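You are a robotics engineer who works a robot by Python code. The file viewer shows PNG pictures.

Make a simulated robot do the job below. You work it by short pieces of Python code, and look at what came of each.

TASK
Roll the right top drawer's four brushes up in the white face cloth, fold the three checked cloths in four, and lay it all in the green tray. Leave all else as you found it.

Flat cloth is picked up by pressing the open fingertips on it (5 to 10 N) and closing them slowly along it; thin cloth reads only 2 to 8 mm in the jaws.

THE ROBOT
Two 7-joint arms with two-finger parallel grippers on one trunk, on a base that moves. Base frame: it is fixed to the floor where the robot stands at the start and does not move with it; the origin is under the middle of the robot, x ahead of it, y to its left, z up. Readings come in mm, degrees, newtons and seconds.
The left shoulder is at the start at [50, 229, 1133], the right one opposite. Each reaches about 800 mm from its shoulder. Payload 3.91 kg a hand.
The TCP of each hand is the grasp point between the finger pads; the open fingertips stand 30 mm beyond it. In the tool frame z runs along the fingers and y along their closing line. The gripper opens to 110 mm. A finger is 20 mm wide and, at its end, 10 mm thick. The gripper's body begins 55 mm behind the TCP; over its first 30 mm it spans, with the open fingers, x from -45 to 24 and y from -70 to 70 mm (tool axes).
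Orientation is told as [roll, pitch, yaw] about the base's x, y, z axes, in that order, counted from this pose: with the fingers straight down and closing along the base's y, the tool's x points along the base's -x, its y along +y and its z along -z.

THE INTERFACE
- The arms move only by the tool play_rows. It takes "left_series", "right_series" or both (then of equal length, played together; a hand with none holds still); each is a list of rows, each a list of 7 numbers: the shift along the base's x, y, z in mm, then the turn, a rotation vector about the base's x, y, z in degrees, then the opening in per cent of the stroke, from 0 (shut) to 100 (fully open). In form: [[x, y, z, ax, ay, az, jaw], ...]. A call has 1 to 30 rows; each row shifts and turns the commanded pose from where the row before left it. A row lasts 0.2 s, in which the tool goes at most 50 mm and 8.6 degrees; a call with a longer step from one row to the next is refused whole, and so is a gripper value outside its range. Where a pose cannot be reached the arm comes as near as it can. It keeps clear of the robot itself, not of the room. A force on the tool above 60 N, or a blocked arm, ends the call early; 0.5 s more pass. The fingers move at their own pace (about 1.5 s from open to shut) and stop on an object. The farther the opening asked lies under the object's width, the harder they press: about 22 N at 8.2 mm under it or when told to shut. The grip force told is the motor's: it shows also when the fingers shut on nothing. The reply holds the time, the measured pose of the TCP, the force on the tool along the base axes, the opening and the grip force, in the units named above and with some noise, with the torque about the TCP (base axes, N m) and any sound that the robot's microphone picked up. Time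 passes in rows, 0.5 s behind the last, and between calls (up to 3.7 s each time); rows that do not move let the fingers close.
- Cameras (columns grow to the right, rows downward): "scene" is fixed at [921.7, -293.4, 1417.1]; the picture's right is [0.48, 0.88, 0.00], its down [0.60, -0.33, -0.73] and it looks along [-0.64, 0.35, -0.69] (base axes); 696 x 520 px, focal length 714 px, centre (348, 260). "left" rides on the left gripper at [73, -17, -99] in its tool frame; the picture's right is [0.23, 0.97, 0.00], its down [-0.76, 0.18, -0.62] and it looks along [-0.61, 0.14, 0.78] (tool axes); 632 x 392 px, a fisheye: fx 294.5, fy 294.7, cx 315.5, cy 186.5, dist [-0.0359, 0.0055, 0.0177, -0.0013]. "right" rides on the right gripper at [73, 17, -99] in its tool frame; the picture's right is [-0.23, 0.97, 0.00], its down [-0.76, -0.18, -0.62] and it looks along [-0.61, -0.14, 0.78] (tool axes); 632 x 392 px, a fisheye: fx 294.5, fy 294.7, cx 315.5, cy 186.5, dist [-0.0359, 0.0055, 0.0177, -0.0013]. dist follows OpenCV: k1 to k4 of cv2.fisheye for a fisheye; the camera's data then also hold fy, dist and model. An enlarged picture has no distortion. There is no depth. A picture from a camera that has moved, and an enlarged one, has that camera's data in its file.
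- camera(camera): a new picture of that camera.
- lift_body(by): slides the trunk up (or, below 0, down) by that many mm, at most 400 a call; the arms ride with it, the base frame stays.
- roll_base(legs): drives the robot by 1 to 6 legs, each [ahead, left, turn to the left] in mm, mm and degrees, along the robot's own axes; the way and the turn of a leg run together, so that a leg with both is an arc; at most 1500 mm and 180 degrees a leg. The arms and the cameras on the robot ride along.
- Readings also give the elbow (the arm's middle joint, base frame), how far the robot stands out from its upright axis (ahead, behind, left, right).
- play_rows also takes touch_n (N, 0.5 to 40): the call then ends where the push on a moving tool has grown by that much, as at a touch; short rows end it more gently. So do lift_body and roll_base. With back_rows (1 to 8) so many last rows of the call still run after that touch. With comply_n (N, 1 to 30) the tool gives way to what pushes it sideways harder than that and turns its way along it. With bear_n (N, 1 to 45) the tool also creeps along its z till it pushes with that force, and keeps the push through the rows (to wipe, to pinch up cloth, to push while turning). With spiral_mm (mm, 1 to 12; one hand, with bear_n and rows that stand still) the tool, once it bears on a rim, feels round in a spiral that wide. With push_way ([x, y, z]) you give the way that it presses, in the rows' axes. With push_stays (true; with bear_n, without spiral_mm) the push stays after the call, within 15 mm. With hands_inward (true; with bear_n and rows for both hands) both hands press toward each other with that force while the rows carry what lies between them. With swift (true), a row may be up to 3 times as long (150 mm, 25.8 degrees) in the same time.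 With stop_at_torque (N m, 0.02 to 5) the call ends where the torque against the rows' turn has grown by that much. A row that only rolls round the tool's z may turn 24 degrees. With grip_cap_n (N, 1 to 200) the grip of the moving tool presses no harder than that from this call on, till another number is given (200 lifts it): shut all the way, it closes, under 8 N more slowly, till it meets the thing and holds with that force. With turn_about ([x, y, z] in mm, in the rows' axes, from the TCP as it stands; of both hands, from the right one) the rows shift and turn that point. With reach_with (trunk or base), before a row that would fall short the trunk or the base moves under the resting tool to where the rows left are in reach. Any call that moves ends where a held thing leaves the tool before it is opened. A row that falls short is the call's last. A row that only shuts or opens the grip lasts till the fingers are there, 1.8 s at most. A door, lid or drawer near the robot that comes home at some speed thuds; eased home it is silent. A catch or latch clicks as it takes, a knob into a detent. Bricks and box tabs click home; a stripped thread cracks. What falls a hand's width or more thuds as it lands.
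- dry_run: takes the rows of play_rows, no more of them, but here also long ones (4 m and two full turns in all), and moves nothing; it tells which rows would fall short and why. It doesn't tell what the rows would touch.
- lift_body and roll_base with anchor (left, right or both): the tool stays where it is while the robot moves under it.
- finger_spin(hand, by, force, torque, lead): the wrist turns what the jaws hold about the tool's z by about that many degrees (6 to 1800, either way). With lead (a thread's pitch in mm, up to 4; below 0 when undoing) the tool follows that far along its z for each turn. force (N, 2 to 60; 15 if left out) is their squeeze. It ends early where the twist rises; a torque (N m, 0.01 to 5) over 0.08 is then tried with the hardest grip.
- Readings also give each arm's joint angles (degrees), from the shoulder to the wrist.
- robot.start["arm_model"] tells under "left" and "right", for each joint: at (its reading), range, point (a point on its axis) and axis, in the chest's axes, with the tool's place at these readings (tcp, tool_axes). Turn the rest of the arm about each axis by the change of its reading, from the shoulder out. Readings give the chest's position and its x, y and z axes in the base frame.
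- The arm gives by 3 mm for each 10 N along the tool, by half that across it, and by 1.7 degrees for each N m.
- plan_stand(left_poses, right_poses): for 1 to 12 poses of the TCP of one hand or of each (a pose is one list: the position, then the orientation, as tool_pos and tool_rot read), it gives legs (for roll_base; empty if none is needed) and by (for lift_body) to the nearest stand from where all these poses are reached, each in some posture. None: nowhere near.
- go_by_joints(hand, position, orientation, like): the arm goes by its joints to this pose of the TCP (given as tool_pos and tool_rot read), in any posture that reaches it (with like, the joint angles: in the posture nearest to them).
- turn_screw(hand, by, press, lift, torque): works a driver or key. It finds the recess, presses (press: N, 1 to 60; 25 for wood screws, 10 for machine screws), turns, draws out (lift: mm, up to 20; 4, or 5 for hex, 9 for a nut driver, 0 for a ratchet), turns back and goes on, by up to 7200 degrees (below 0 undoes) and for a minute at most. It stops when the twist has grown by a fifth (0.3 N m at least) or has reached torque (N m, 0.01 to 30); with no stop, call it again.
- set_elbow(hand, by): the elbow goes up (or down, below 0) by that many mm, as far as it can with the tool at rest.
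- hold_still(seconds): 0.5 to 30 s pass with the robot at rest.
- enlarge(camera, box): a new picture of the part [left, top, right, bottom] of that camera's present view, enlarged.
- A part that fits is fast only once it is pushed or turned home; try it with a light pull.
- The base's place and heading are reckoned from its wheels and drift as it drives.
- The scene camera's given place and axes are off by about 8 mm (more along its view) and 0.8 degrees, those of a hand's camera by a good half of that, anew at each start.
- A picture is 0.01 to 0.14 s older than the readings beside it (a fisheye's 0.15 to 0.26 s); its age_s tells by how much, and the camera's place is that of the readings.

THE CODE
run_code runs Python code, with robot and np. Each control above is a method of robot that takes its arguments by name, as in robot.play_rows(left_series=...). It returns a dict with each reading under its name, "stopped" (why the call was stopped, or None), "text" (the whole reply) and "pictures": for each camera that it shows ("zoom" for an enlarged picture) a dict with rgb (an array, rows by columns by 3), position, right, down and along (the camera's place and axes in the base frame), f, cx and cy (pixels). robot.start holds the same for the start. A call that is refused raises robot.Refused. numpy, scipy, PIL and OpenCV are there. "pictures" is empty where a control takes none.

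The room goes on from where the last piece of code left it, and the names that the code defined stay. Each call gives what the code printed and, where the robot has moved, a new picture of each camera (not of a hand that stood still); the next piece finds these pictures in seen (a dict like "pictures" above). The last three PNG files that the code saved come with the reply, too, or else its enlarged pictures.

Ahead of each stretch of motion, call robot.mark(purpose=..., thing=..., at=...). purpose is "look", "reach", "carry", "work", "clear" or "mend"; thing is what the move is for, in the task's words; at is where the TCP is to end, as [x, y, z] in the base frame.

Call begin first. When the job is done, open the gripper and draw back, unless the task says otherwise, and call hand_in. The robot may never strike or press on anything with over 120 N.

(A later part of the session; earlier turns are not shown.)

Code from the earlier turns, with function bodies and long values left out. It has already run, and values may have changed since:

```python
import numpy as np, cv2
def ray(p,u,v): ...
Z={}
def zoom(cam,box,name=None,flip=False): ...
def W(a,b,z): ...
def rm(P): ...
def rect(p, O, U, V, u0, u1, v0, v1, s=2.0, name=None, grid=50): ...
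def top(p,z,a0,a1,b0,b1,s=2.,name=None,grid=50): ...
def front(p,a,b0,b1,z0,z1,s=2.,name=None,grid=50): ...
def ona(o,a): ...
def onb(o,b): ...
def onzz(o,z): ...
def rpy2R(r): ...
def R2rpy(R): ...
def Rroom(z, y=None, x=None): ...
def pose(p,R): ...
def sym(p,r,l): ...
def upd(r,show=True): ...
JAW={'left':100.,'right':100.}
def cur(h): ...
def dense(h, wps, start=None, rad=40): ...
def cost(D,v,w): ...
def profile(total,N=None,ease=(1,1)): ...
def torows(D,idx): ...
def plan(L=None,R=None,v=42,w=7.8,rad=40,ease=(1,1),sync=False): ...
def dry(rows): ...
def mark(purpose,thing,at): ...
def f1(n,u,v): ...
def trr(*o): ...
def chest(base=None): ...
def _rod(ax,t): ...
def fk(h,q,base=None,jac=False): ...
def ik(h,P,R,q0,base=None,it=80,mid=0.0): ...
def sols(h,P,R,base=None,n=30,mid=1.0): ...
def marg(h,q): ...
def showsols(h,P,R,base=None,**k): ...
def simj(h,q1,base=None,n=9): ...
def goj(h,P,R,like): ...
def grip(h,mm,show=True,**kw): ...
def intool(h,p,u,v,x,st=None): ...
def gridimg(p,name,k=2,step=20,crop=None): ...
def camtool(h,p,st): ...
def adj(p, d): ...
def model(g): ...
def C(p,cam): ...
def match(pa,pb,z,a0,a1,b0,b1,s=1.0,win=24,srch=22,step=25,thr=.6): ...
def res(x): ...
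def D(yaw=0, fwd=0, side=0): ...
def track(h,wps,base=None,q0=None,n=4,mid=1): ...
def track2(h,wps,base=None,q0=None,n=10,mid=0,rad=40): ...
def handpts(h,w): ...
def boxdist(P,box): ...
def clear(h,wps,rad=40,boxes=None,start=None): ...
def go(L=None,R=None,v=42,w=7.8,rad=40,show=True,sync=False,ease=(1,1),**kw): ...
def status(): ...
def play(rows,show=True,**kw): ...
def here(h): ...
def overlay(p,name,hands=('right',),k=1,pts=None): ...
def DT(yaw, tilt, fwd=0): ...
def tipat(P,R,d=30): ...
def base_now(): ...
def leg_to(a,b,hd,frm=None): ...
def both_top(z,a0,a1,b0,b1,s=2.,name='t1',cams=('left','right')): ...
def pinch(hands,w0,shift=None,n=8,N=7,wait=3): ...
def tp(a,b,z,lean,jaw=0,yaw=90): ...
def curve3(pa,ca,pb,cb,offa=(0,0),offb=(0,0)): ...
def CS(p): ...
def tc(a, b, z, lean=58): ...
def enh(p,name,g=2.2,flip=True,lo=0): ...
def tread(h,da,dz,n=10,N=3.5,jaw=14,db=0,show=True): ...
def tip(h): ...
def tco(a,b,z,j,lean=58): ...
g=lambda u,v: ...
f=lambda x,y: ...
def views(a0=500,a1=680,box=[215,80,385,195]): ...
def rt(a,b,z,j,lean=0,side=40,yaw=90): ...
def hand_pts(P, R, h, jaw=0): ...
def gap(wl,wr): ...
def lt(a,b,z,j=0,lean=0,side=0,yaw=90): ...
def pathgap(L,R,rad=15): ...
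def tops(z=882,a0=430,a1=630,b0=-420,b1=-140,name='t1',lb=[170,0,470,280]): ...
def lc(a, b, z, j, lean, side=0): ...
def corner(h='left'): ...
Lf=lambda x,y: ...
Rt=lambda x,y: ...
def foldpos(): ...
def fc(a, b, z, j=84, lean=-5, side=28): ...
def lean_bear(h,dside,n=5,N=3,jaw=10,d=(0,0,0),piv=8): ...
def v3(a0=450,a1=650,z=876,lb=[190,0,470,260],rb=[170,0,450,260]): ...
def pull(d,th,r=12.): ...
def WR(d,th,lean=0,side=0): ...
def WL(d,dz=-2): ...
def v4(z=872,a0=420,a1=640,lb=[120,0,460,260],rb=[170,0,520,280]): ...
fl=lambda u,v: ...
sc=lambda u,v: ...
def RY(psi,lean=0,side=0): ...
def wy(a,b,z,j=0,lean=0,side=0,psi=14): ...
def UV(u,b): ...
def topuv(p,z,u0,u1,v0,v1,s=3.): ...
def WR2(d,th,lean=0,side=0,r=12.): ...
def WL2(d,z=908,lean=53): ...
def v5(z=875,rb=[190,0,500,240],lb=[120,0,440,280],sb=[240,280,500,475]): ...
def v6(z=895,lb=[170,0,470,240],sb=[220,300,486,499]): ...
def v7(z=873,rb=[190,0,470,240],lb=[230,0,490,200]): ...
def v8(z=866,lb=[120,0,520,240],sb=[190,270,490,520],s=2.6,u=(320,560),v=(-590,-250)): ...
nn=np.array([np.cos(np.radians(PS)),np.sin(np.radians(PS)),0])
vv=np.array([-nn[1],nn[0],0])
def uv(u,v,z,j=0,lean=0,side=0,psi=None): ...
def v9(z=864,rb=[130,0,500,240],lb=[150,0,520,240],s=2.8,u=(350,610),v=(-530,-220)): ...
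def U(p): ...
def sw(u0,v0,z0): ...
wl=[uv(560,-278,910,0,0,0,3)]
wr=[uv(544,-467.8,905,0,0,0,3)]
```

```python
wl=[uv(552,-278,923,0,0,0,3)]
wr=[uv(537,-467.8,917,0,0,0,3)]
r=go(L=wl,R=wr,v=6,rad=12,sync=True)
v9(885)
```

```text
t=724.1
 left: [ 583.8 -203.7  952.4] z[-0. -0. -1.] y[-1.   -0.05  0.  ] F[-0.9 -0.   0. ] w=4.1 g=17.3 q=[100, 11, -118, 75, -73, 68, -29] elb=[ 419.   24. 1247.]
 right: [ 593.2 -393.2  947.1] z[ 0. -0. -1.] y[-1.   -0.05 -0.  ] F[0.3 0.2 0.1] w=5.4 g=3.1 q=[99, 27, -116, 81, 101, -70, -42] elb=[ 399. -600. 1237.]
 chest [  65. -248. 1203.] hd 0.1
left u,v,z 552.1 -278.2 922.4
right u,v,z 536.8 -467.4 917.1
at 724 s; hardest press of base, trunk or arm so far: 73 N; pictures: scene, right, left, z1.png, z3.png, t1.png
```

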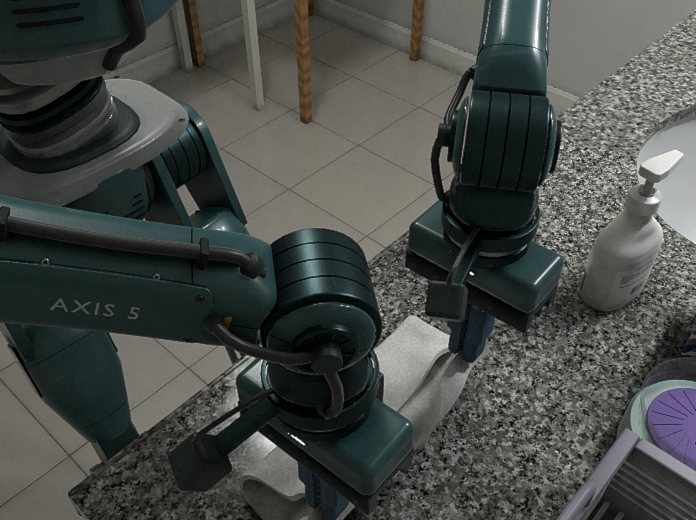

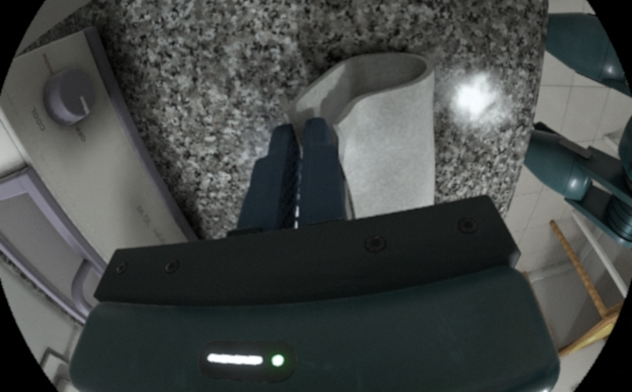

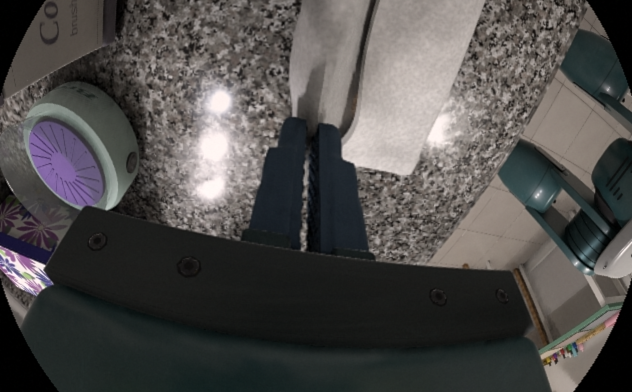

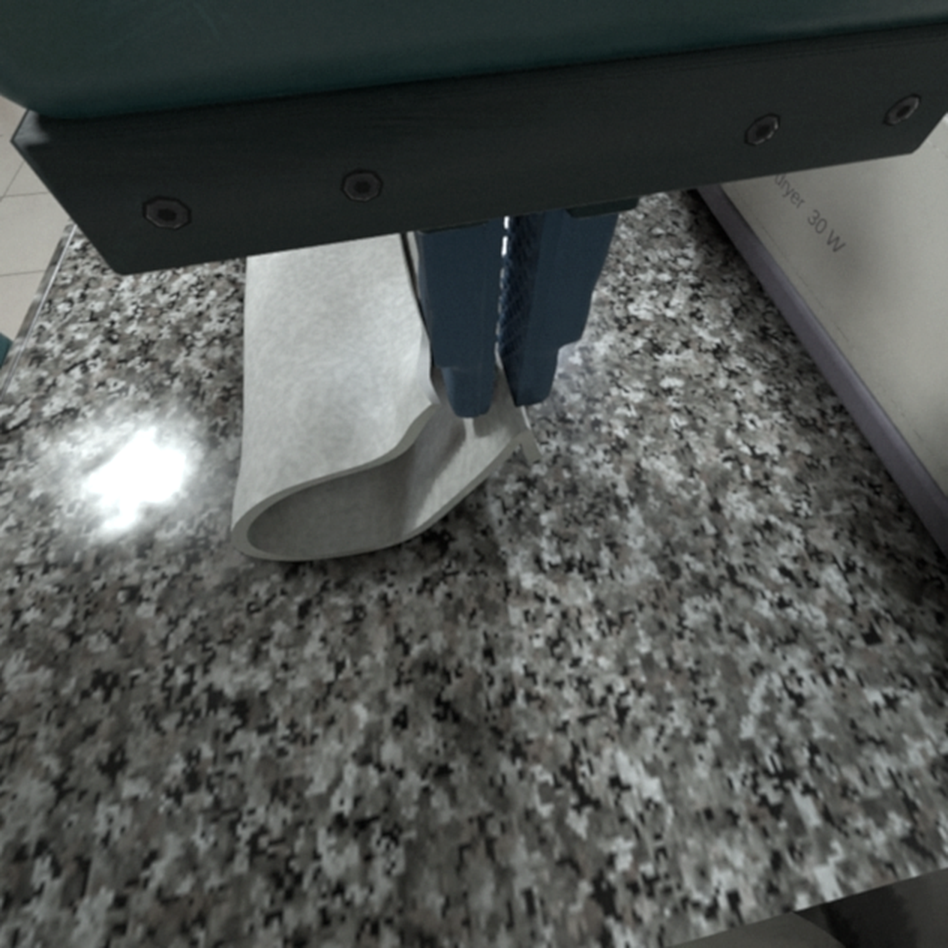

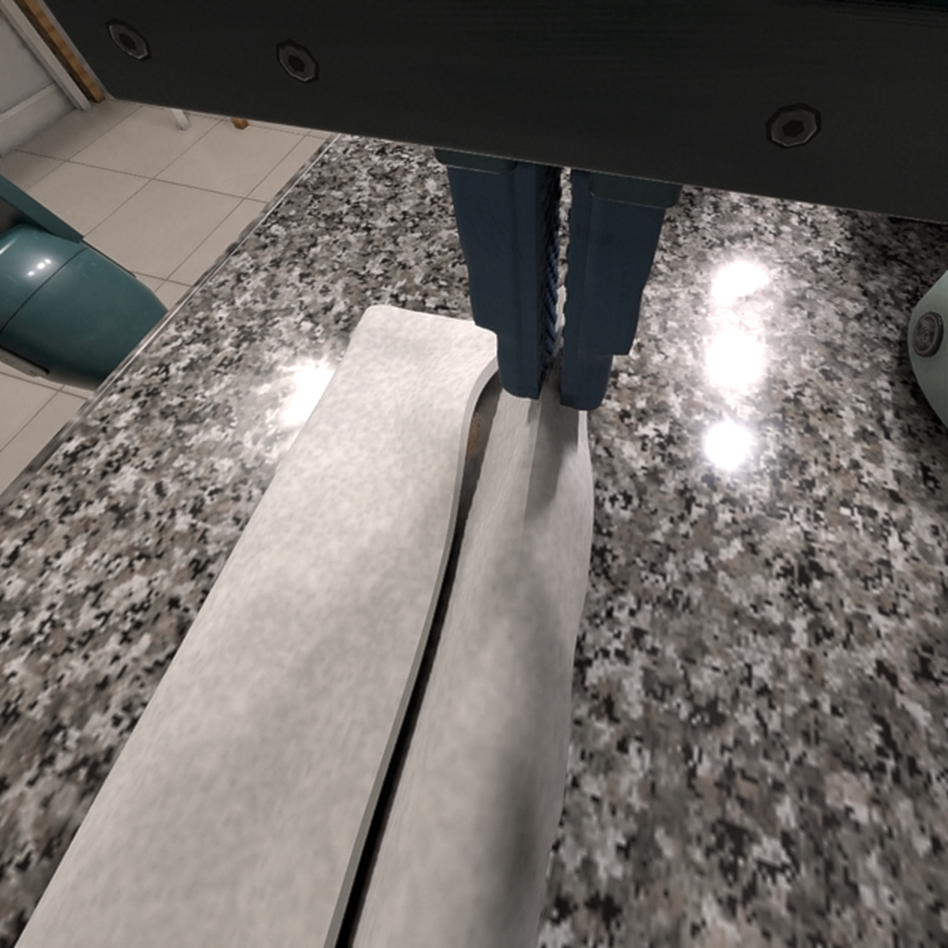

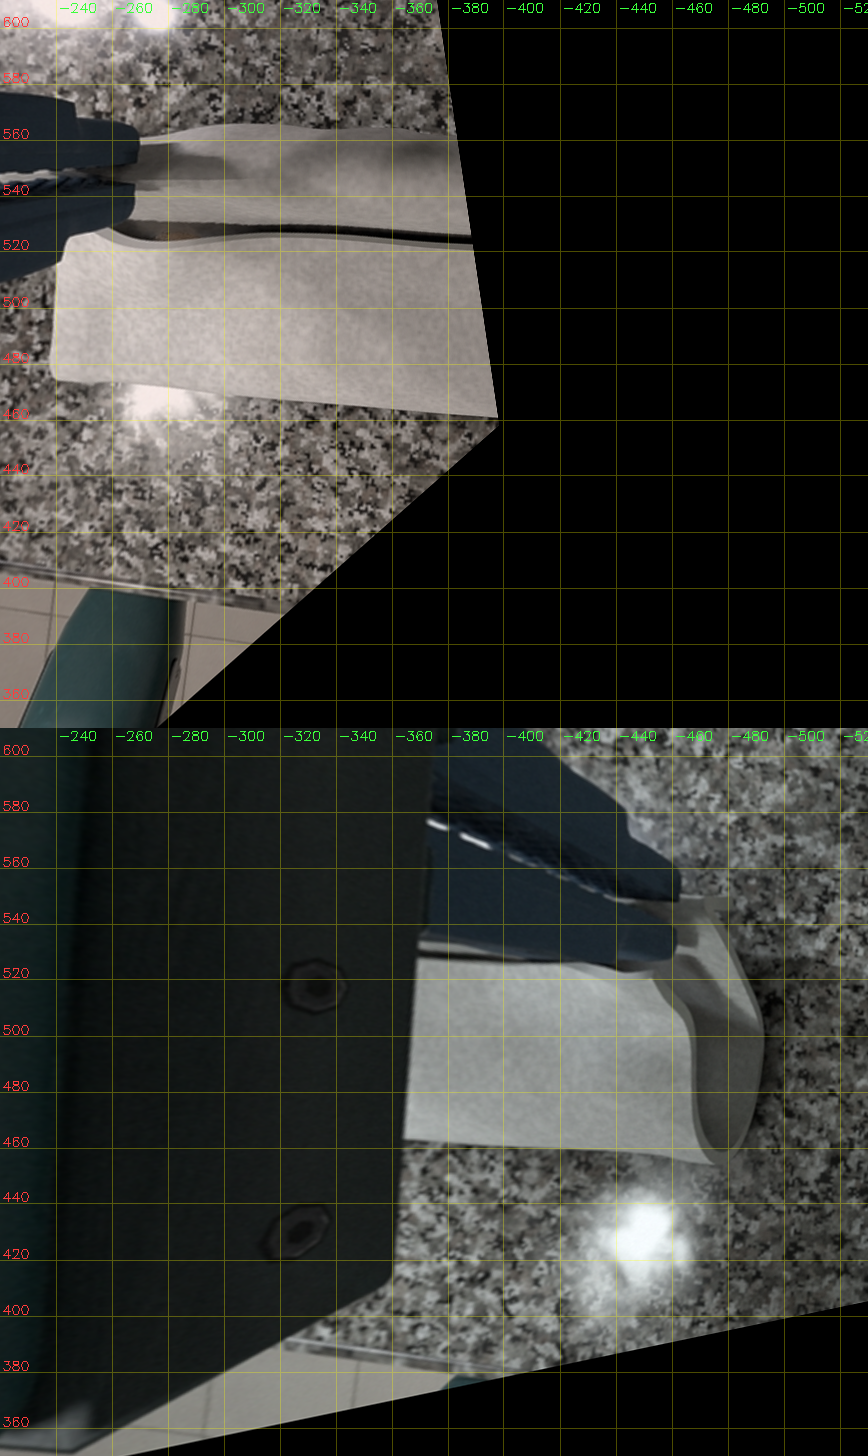

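```python
wl=[uv(538,-278,929,0,5,0,3),uv(520,-278,931,0,12,0,3),uv(502,-278,926,0,20,0,3)]
wr=[uv(523,-467.8,923,0,5,0,3),uv(506,-467.8,925,0,12,0,3),uv(490,-467.8,922,0,20,0,3)]
mark('work','face cloth: roll the far edge over the brushes',uv(463,-467.8,905,0,35,0,3)[0])
r=go(L=wl,R=wr,v=9,rad=12,sync=True)
v9(890)
```

```text
t=726.3
 left: [ 523.7 -211.1  954.2] z[ 0.35  0.02 -0.94] y[-0.94 -0.05 -0.35] F[-0.5 -0.2  0.1] w=3.9 g=17.0 q=[111, 12, -127, 105, -101, 56, 10] elb=[ 406.   29. 1301.]
 right: [ 537.  -400.4  950.2] z[ 0.34  0.02 -0.94] y[-0.94 -0.05 -0.34] F[ 0.4  0.6 -0.1] w=5.1 g=3.3 q=[105, 38, -123, 112, 71, -58, -12] elb=[ 366. -653. 1260.]
 chest [  65. -248. 1204.] hd 0.1
left u,v,z 502.1 -278.4 926.1
right u,v,z 490.2 -467.8 922.0
at 727 s; hardest press of base, trunk or arm so far: 73 N; pictures: scene, right, left, z1.png, z3.png, t1.png
```

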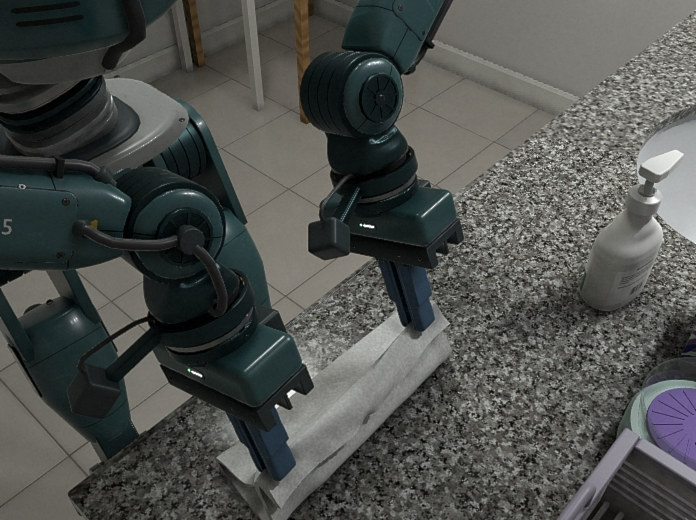

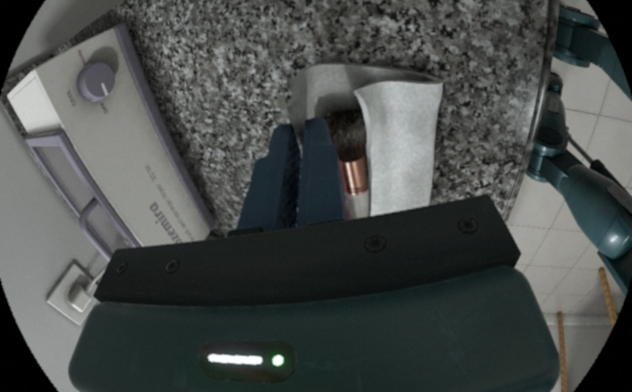

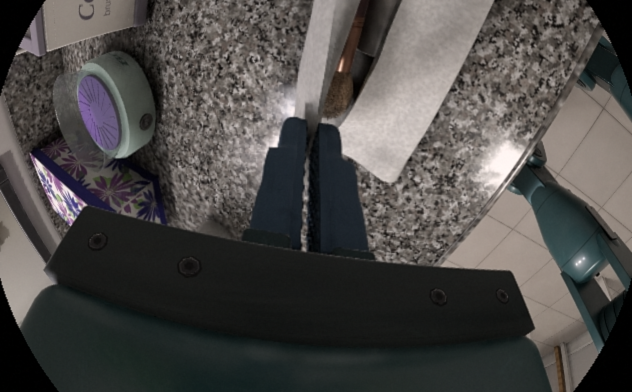

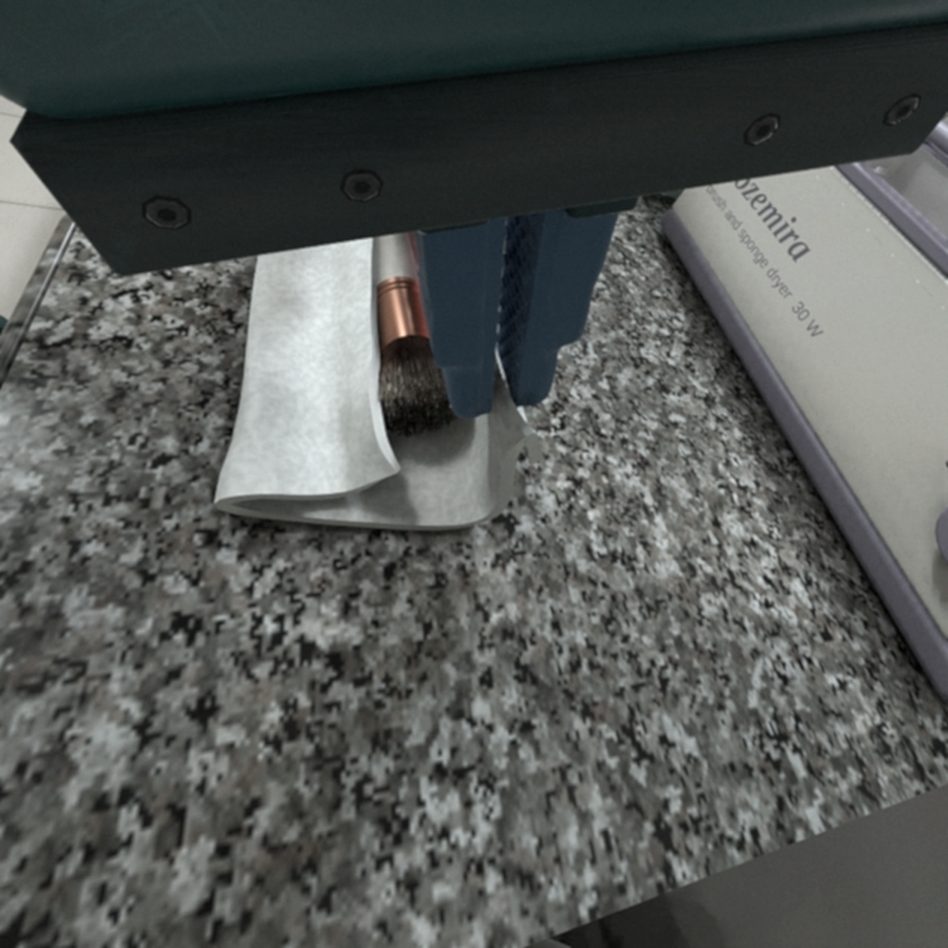

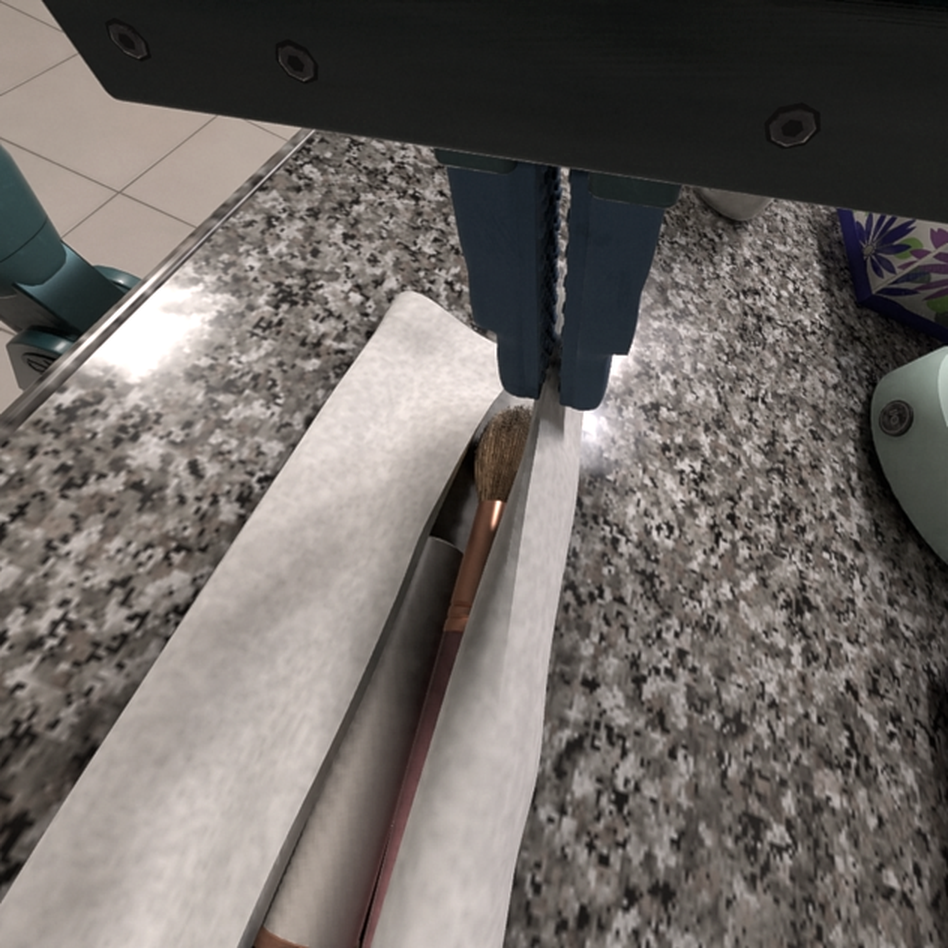

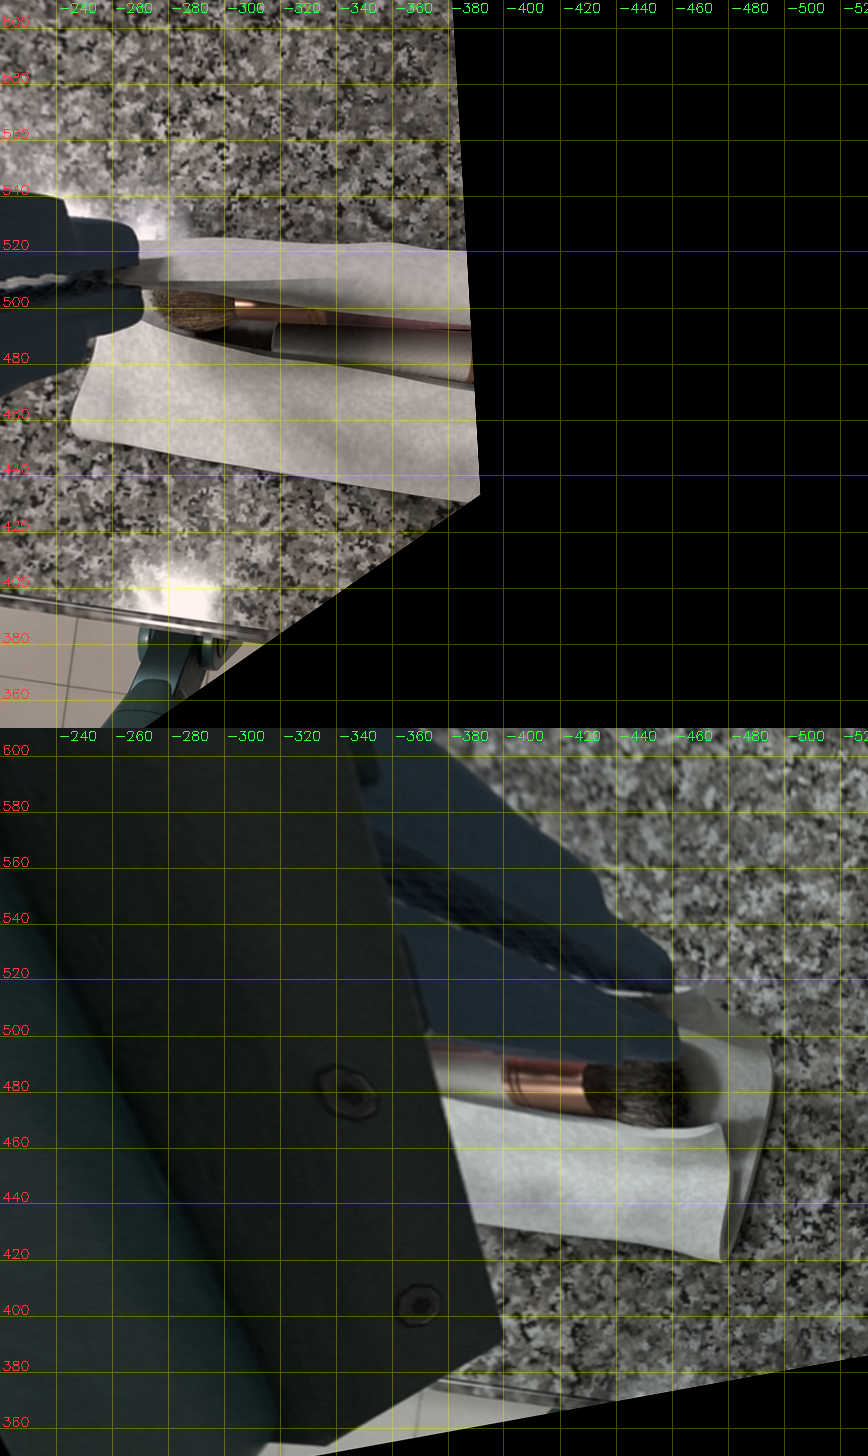

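```python
print(Z.keys())
def onv(pp,v):
    o,d=ray(*pp)
    o=rm(o) if False else o
    return o,d
o,d=ray(Z['z1'],*fl(217,500)) if 'z1' in Z else (None,None)
print(o,d, cur('right')[0], here('right'))
print(onzz((Z['z1'],*fl(217,505)),861))
zoom('scene',[190,280,470,520],'s1')
```

```text
dict_keys(['a1', 'a2', 'a3', 'a4', 'a5', 'a6', 'a7', 'a8', 'a9', 'a10', 'a11', 'a12', 'dr', 'h1', 'h2', 'tr1', 'd1', 'd2', 'd3', 'g3', 'tb1', 'o1', 'w1', 'w2', 'w3', 'w4', 'o2', 'o3', 'z1', 'z2', 'z3', 'L_z1', 'L_z2', 'L_z3', 'R_tray', 'R1', 'R2'])
[ 621.2 -288.2 1037.1] [-0.1603962   0.31747483 -0.93459719] [ 638.8 -201.5  950.2] [ 537.00099599 -400.37185254  950.2       ]
[ 483.2 -411.5  861. ]
at 727 s; hardest press of base, trunk or arm so far: 73 N; pictures: s1.png
```

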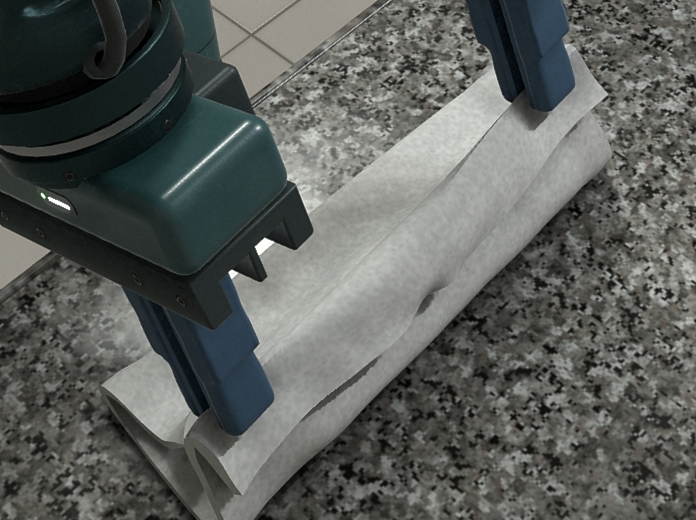

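```python
def uvz(P): # room -> u,v,z
    return np.array([P[:2]@nn[:2],P[:2]@vv[:2],P[2]])
def onv(pp,v):
    o,d=ray(*pp); o2=rm(o); d2=rm(o+d*100)-o2
    A=uvz(np.array(o2)); B=uvz(np.array(o2+d2))-A
    return A+B*(v-A[1])/B[1]
print('bottom edge')
for p in [(230,513),(280,522),(350,526),(420,528),(470,526),(500,512)]:
    print(p, uvz(onzz((Z['z1'],*fl(*p)),861)).round(1))
for v in (-488,-492):
  print('flap edge',v)
  for p in [(217,500),(240,497),(290,497),(330,495),(365,485),(398,470)]:
    print(p, onv((Z['z1'],*fl(*p)),v).round(1))
print(Z['s1']['rgb'].shape)
print(uvz(trr((Z['z1'],*fl(217,500)),(Z['s1'],*sc(103,387)))[0] if isinstance(trr((Z['z1'],*fl(217,500)),(Z['s1'],*sc(103,387))),tuple) else trr((Z['z1'],*fl(217,500)),(Z['s1'],*sc(103,387)))))
```

```text
bottom edge
(230, 513) [ 428.8 -474.2  861. ]
(280, 522) [ 442.6 -479.7  861. ]
(350, 526) [ 463.1 -485.1  861. ]
(420, 528) [ 485.5 -490.4  861. ]
(470, 526) [ 502.9 -493.3  861. ]
(500, 512) [ 515.5 -491.   861. ]
flap edge -488
(217, 500) [ 425.4 -488.   909.4]
(240, 497) [ 430.  -488.   908.9]
(290, 497) [ 441.2 -488.   903.5]
(330, 495) [ 451.1 -488.   900. ]
(365, 485) [ 459.6 -488.   902.6]
(398, 470) [ 466.9 -488.   909. ]
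flap edge -492
(217, 500) [ 425.4 -492.   919.9]
(240, 497) [ 429.6 -492.   919.5]
(290, 497) [ 439.9 -492.   914.5]
(330, 495) [ 449.  -492.   911.3]
(365, 485) [ 456.8 -492.   913.7]
(398, 470) [ 463.5 -492.   919.6]
(520, 696, 3)
[ 426.9545533  -499.50206147  983.3       ]
at 727 s; hardest press of base, trunk or arm so far: 73 N; pictures: none, as the robot has not moved
```

```python
P1r,P1l=Z['z1'],Z['z3']
wl=[uv(493,-278,922,0,35,0,3)]
wr=[uv(482,-467.8,919,0,35,0,3)]
print(pathgap(wl,wr,12))
r=go(L=wl,R=wr,v=9,w=6,rad=12,sync=True)
v9(890)
```

```text
[46.9, 46.9, 46.9, 47.0, 47.0, 47.0, 47.0, 47.0, 47.0, 47.0, 47.0, 47.0, 47.0, 47.0, 47.0, 47.0, 47.1, 47.1, 47.1, 47.1, 47.1]
t=728.1
 left: [ 507.4 -212.4  946.8] z[ 0.57  0.03 -0.82] y[-0.82 -0.04 -0.57] F[-1.2 -0.6  0.2] w=3.7 g=16.7 q=[111, 7, -131, 115, -124, 62, 34] elb=[ 407.    5. 1303.]
 right: [ 521.8 -401.8  943.1] z[ 0.58  0.03 -0.82] y[-0.81 -0.04 -0.58] F[0.5 0.9 0. ] w=4.9 g=2.7 q=[102, 41, -126, 124, 41, -61, 9] elb=[ 359. -666. 1242.]
 chest [  65. -248. 1203.] hd 0.1
left u,v,z 492.5 -278.1 922.2
right u,v,z 482.2 -467.8 918.6
at 729 s; hardest press of base, trunk or arm so far: 73 N; pictures: scene, right, left, z1.png, z3.png, t1.png
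```

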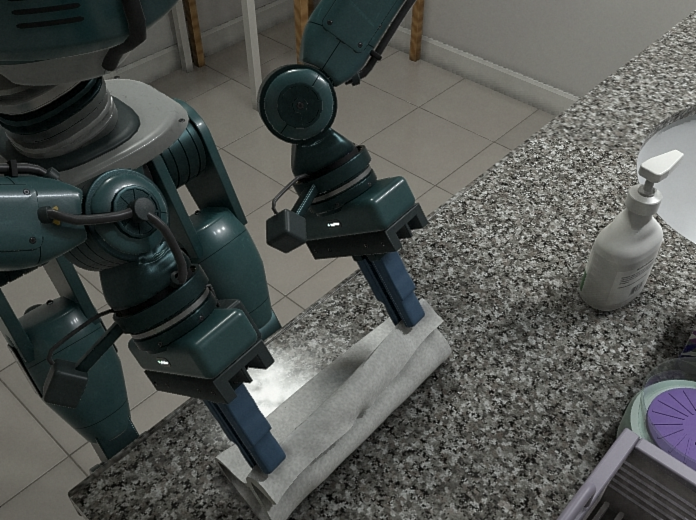

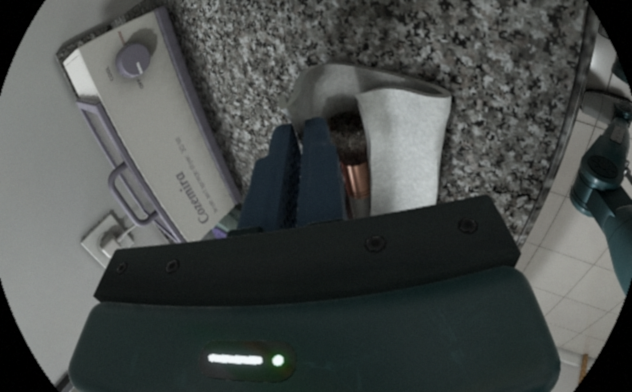

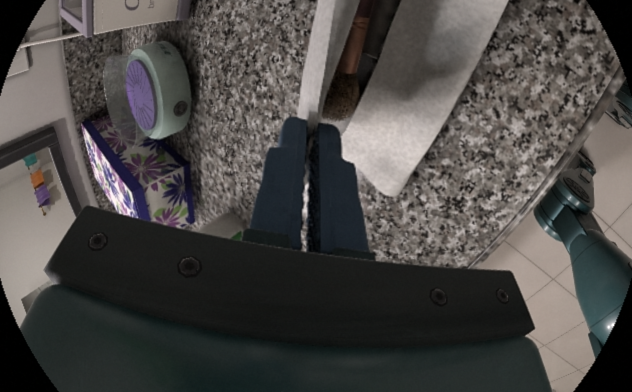

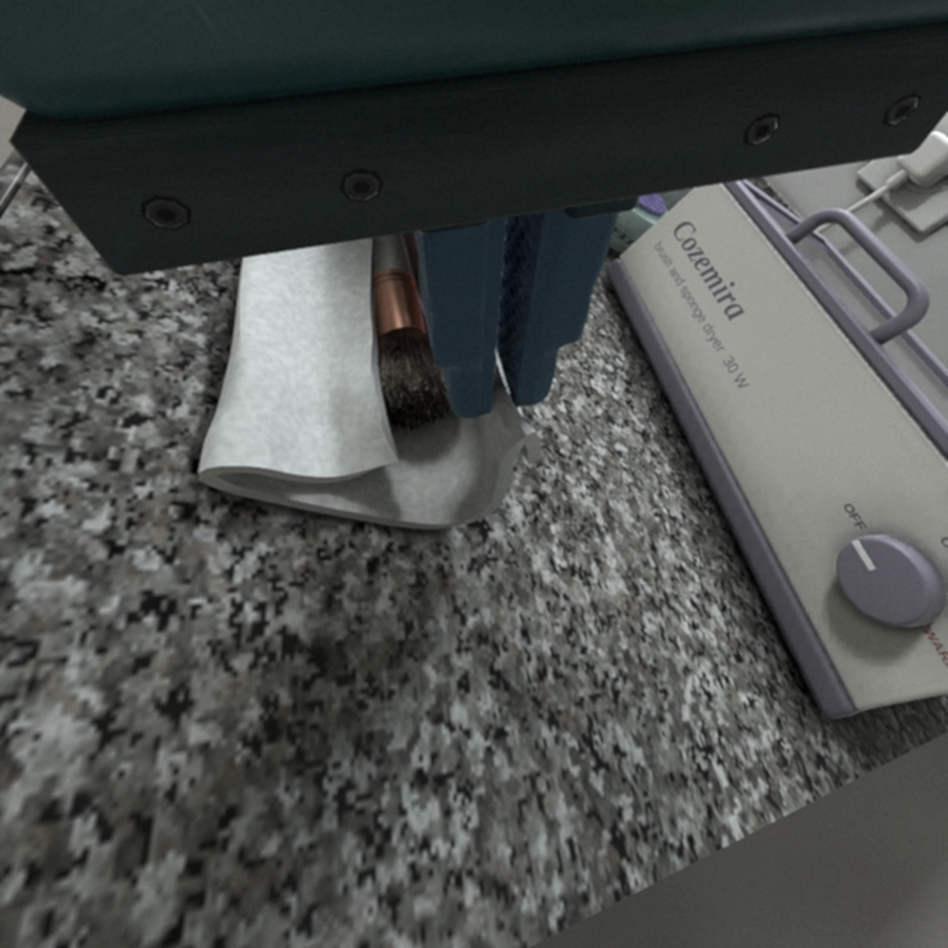

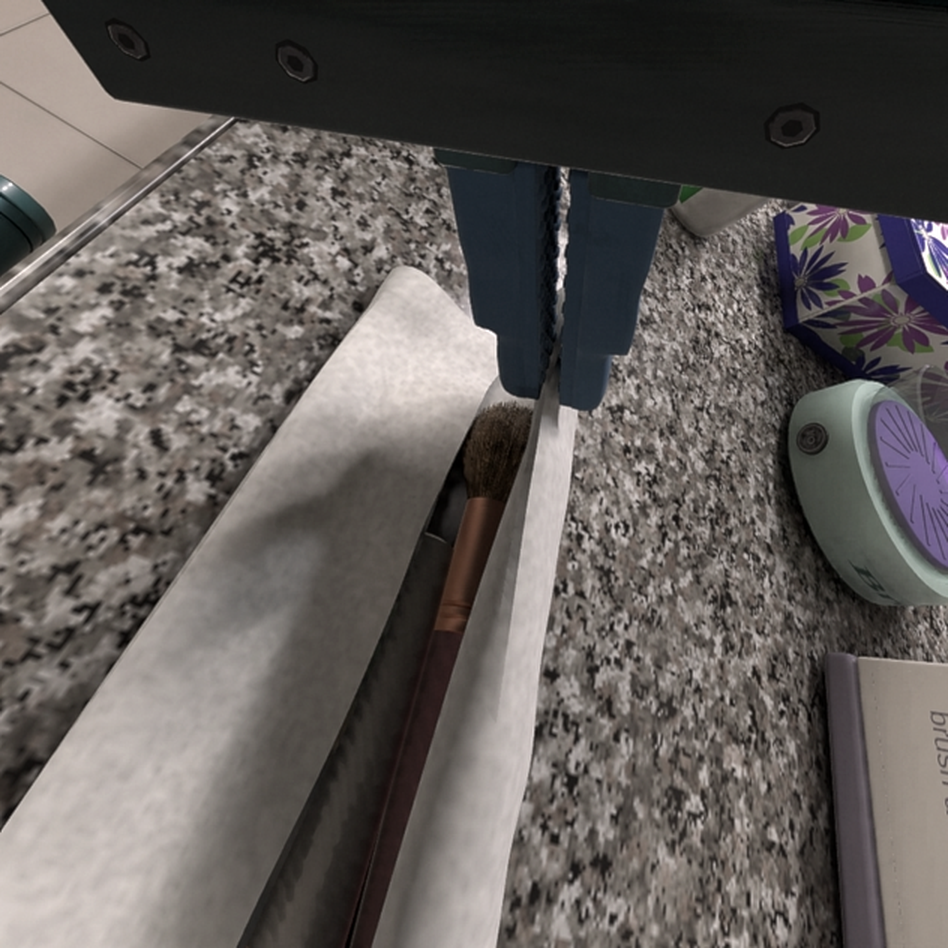

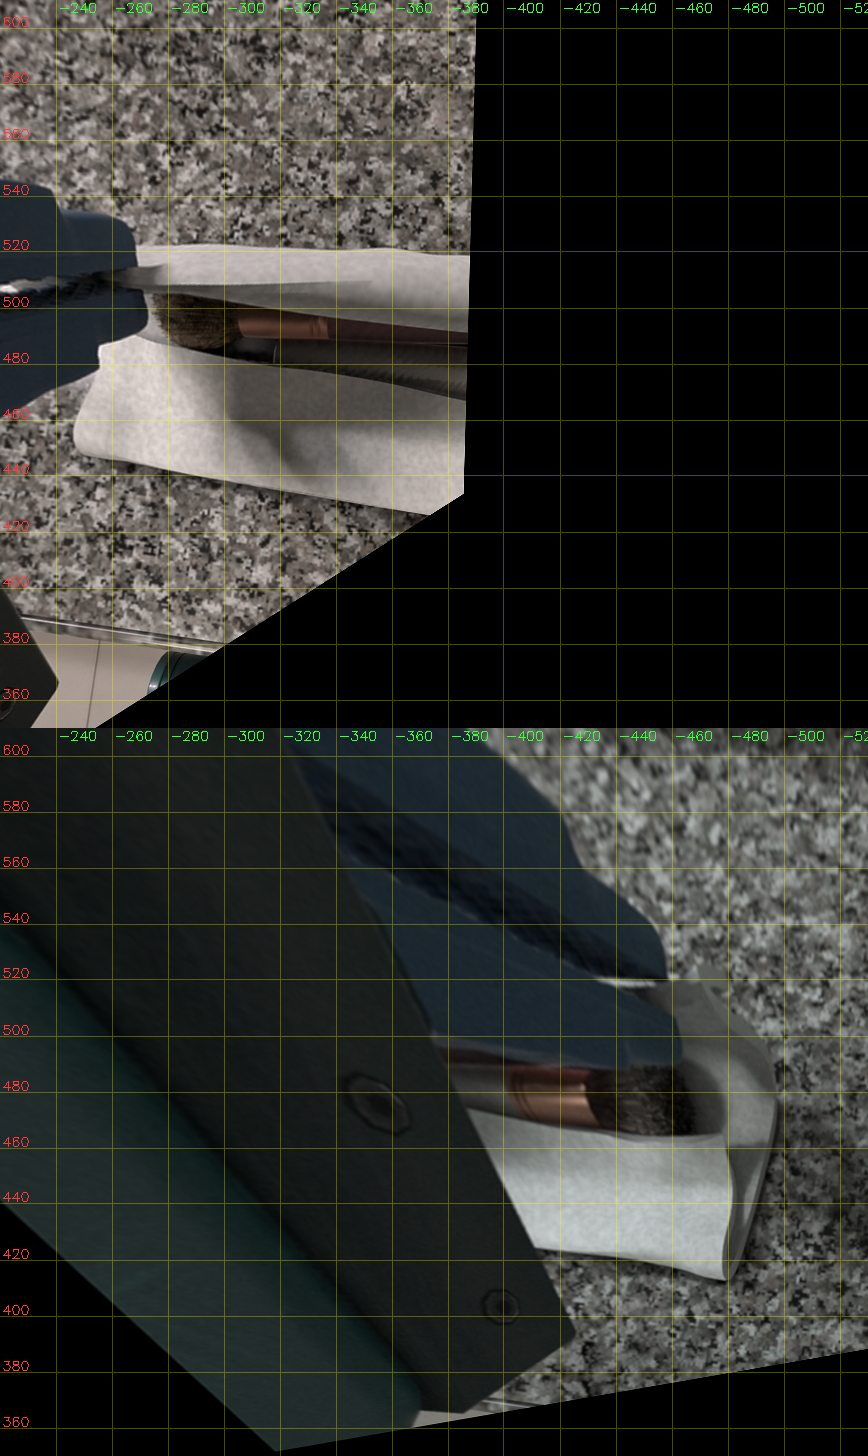

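```python
S1=Z['s1']
zoom('scene',[190,280,470,520],'s1')
from PIL import Image
A=S1['rgb'].astype(float);B=Z['s1']['rgb'].astype(float)
Image.fromarray(np.dstack([A.mean(2),B.mean(2),B.mean(2)]).astype(np.uint8)).resize((1392,1040),Image.LANCZOS).save('d1.png')
for n,(p,q) in dict(corner=((398,470),(398,462)),apex=((217,500),(200,472))).items():
    print(n, uvz(trr((P1r,*fl(*p)),(Z['z1'],*fl(*q)))))
zoom('scene',[200,420,300,520],'s2')
```

```text
Traceback (most recent call last):
  File "code364", line 7, in <module>
    print(n, uvz(trr((P1r,*fl(*p)),(Z['z1'],*fl(*q)))))
             ~~~^^^^^^^^^^^^^^^^^^^^^^^^^^^^^^^^^^^^^^
  File "code362", line 2, in uvz
    return np.array([P[:2]@nn[:2],P[:2]@vv[:2],P[2]])
                     ~~~~~^~~~~~~
ValueError: setting an array element with a sequence. The requested array has an inhomogeneous shape after 1 dimensions. The detected shape was (2,) + inhomogeneous part.
at 729 s; hardest press of base, trunk or arm so far: 73 N; pictures: s1.png, d1.png
```

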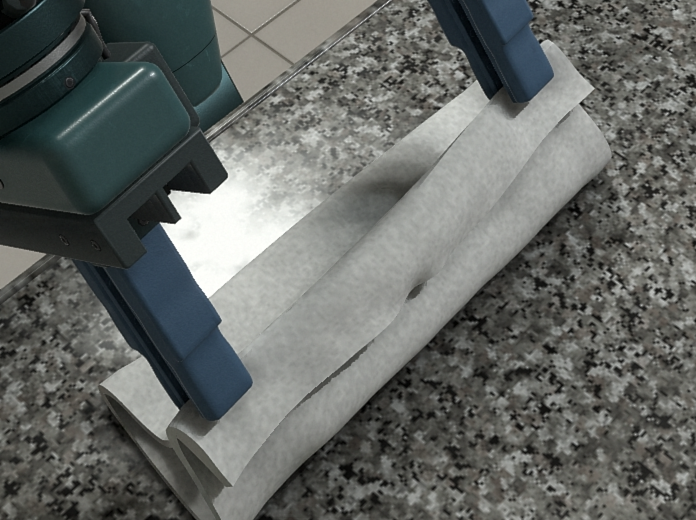

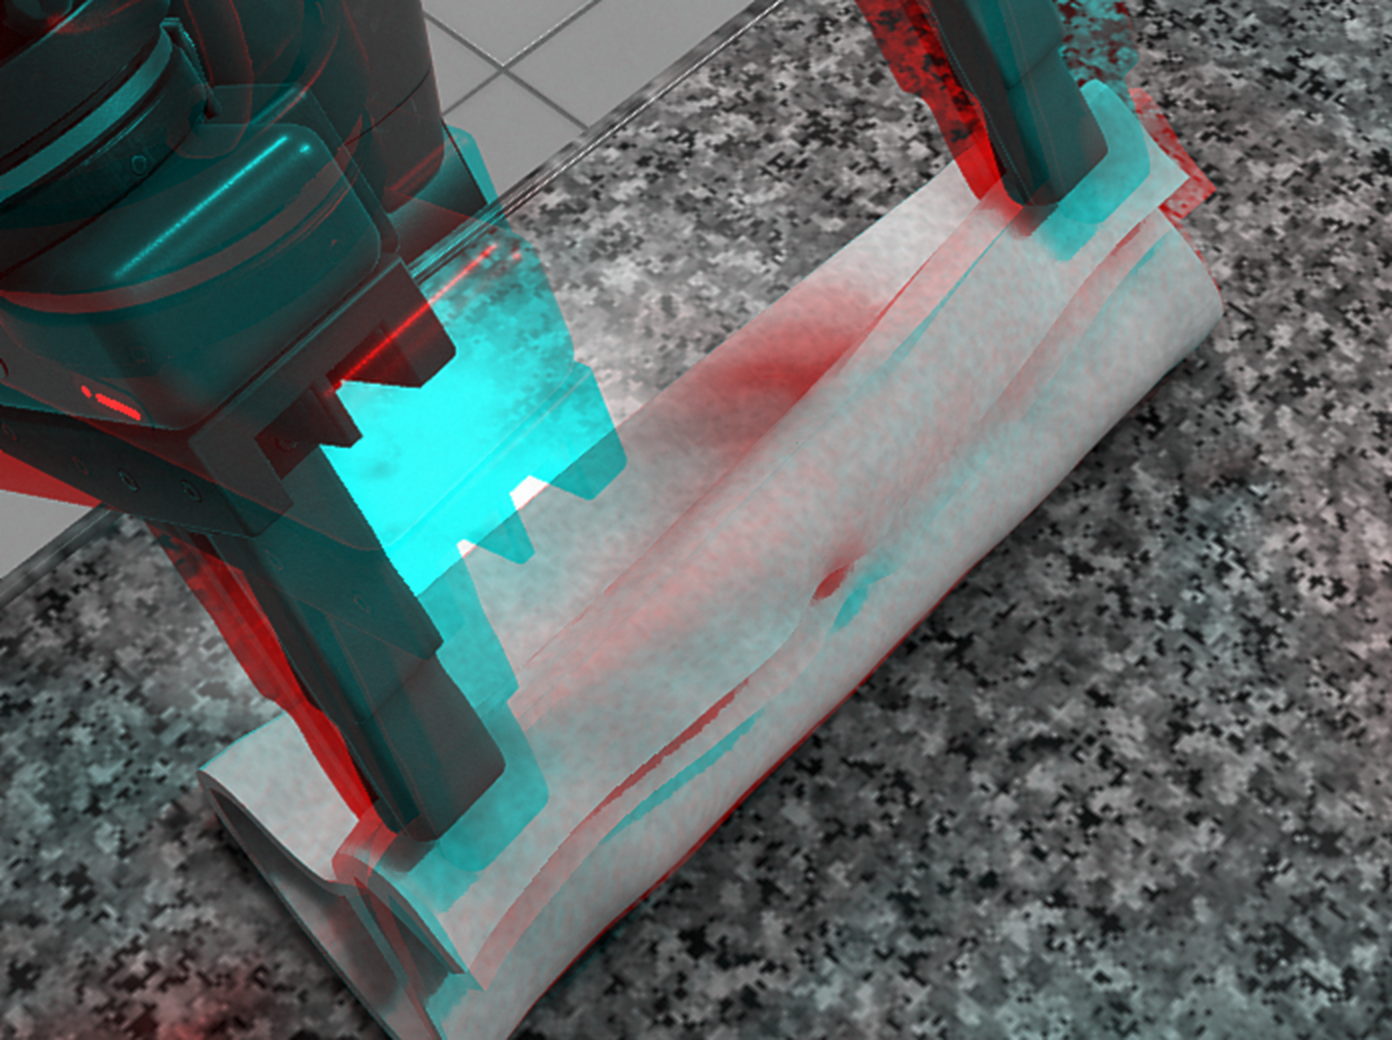

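```python
P2r,P2l=Z['z1'],Z['z3']
for n,(p,q) in dict(corner=((398,470),(398,462)),apex=((217,500),(200,472)),ferr=((382,341),(382,335))).items():
    t=trr((P1r,*fl(*p)),(P2r,*fl(*q))); print(n, uvz(np.array(t[0])).round(1), t[1])
for n,(p,q) in dict(apexL=((405,292),(400,267)),wend=((431,537),(424,532)),pferr=((482,501),(470,497))).items():
    t=trr((P1l,*fl(*p)),(P2l,*fl(*q))); print(n, uvz(np.array(t[0])).round(1), t[1])
# curve matching for the flap edge
def curvez(Pa,pa,Pb,pb):
    out=[]
    for p in pa:
        best=None
        for z in np.arange(860,915,0.5):
            A=uvz(onzz((Pa,*fl(*p)),z))
            Bs=np.array([uvz(onzz((Pb,*fl(*q)),z)) for q in pb]); o=np.argsort(Bs[:,1])
            ub=np.interp(A[1],Bs[o,1],Bs[o,0])
            e=abs(ub-A[0])
            if best is None or e<best[0]: best=(e,A)
        out.append(best[1].round(1))
    return np.array(out)
print(curvez(P1l,[(475,432),(445,490),(400,590),(345,720),(290,840)],P2l,[(497,378),(470,425),(440,490),(400,590),(345,715),(290,830),(240,940)]))
print(curvez(P1r,[(384,430),(378,380),(378,320),(375,260)],P2r,[(398,462),(385,410),(378,360),(373,300),(372,240)]))
print('fold')
print(curvez(P1l,[(340,375),(250,510),(150,660),(50,820)],P2l,[(385,280),(330,360),(230,500),(130,645),(0,830)]))
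print(curvez(P1r,[(235,430),(247,340),(254,270)],P2r,[(200,470),(225,380),(235,320),(243,257)]))
# counter reference
import cv2
def rect(p,z,u0,u1,v0,v1,s=3): return topuv(p,z,u0,u1,v0,v1,s)
for Pa,Pb,bx in ((P1r,P2r,(400,500,-560,-505)),(P1l,P2l,(395,425,-320,-220))):
    a=np.array(rect(Pa,859,*bx)).astype(np.float32).mean(2); b=np.array(rect(Pb,859,*bx)).astype(np.float32).mean(2)
    print(a.shape, cv2.phaseCorrelate(a,b))
```

```text
corner [ 475.6 -478.2  882.4] [0.2, 0.2]
apex [ 425.3 -471.7  866.7] [0.1, 0.1]
ferr [ 480.1 -430.8  883. ] [0.8, 0.8]
apexL [ 454.5 -232.3  863.9] [0.0, 0.0]
wend [ 490.2 -319.4  871.5] [0.2, 0.2]
pferr [ 504.4 -304.4  867.3] [0.3, 0.3]
[[ 495.2 -284.1  874. ]
 [ 489.7 -306.1  877.5]
 [ 484.2 -335.6  881.5]
 [ 480.2 -364.5  879. ]
 [ 476.4 -386.3  876.5]]
[[ 473.  -465.6  885.5]
 [ 475.1 -446.5  884. ]
 [ 482.  -416.8  878.5]
 [ 485.8 -387.7  881.5]]
fold
[[ 445.  -276.8  871. ]
 [ 436.7 -323.2  868.5]
 [ 430.5 -360.5  869.5]
 [ 425.8 -390.3  865. ]]
[[ 430.9 -449.4  865.5]
 [ 435.8 -416.3  869. ]
 [ 440.3 -378.1  864.5]]
Traceback (most recent call last):
  File "code365", line 28, in <module>
    a=np.array(rect(Pa,859,*bx)).astype(np.float32).mean(2); b=np.array(rect(Pb,859,*bx)).astype(np.float32).mean(2)
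               ~~~~^^^^^^^^^^^^
  File "code365", line 26, in rect
    def rect(p,z,u0,u1,v0,v1,s=3): return topuv(p,z,u0,u1,v0,v1,s)
                                          ~~~~~^^^^^^^^^^^^^^^^^^^
  File "code289", line 8, in topuv
    return rect(p,(0,0,z),tuple(vv),tuple(nn),v0,v1,u0,u1,s,None,20)
TypeError: rect() takes from 6 to 7 positional arguments but 11 were given
at 729 s; hardest press of base, trunk or arm so far: 73 N; pictures: none, as the robot has not moved
```

```python
import linecache,ast
srcs={k:''.join(v[2]) for k,v in linecache.cache.items() if k.startswith('code') and len(v)==4}
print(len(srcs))
hits=[k for k,s in srcs.items() if 'def rect(' in s]; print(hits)
for k in hits:
    t=ast.parse(srcs[k])
    for n in t.body:
        if isinstance(n,ast.FunctionDef) and n.name=='rect':
            print(k); print(ast.get_source_segment(srcs[k],n))
```

```text
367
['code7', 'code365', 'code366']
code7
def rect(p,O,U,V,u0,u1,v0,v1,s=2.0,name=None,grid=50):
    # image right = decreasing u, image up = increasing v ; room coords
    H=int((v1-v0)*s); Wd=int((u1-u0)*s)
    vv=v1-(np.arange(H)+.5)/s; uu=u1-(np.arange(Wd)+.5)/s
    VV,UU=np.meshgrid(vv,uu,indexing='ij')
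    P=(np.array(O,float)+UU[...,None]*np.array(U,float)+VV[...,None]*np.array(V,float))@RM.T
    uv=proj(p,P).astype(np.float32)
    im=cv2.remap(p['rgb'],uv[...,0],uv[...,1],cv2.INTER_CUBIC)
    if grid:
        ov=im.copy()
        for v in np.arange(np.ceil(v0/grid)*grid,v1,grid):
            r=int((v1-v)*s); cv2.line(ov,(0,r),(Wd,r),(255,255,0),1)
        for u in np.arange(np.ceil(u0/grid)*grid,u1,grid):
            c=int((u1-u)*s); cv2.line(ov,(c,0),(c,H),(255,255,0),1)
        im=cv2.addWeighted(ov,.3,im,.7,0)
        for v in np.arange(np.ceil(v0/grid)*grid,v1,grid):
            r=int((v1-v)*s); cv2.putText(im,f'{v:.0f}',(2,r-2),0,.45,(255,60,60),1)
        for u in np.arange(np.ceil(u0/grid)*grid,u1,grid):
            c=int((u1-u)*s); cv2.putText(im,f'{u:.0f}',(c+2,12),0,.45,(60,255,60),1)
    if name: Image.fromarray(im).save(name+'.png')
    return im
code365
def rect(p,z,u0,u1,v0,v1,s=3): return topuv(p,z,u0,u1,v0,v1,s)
at 729 s; hardest press of base, trunk or arm so far: 73 N; pictures: none, as the robot has not moved
```

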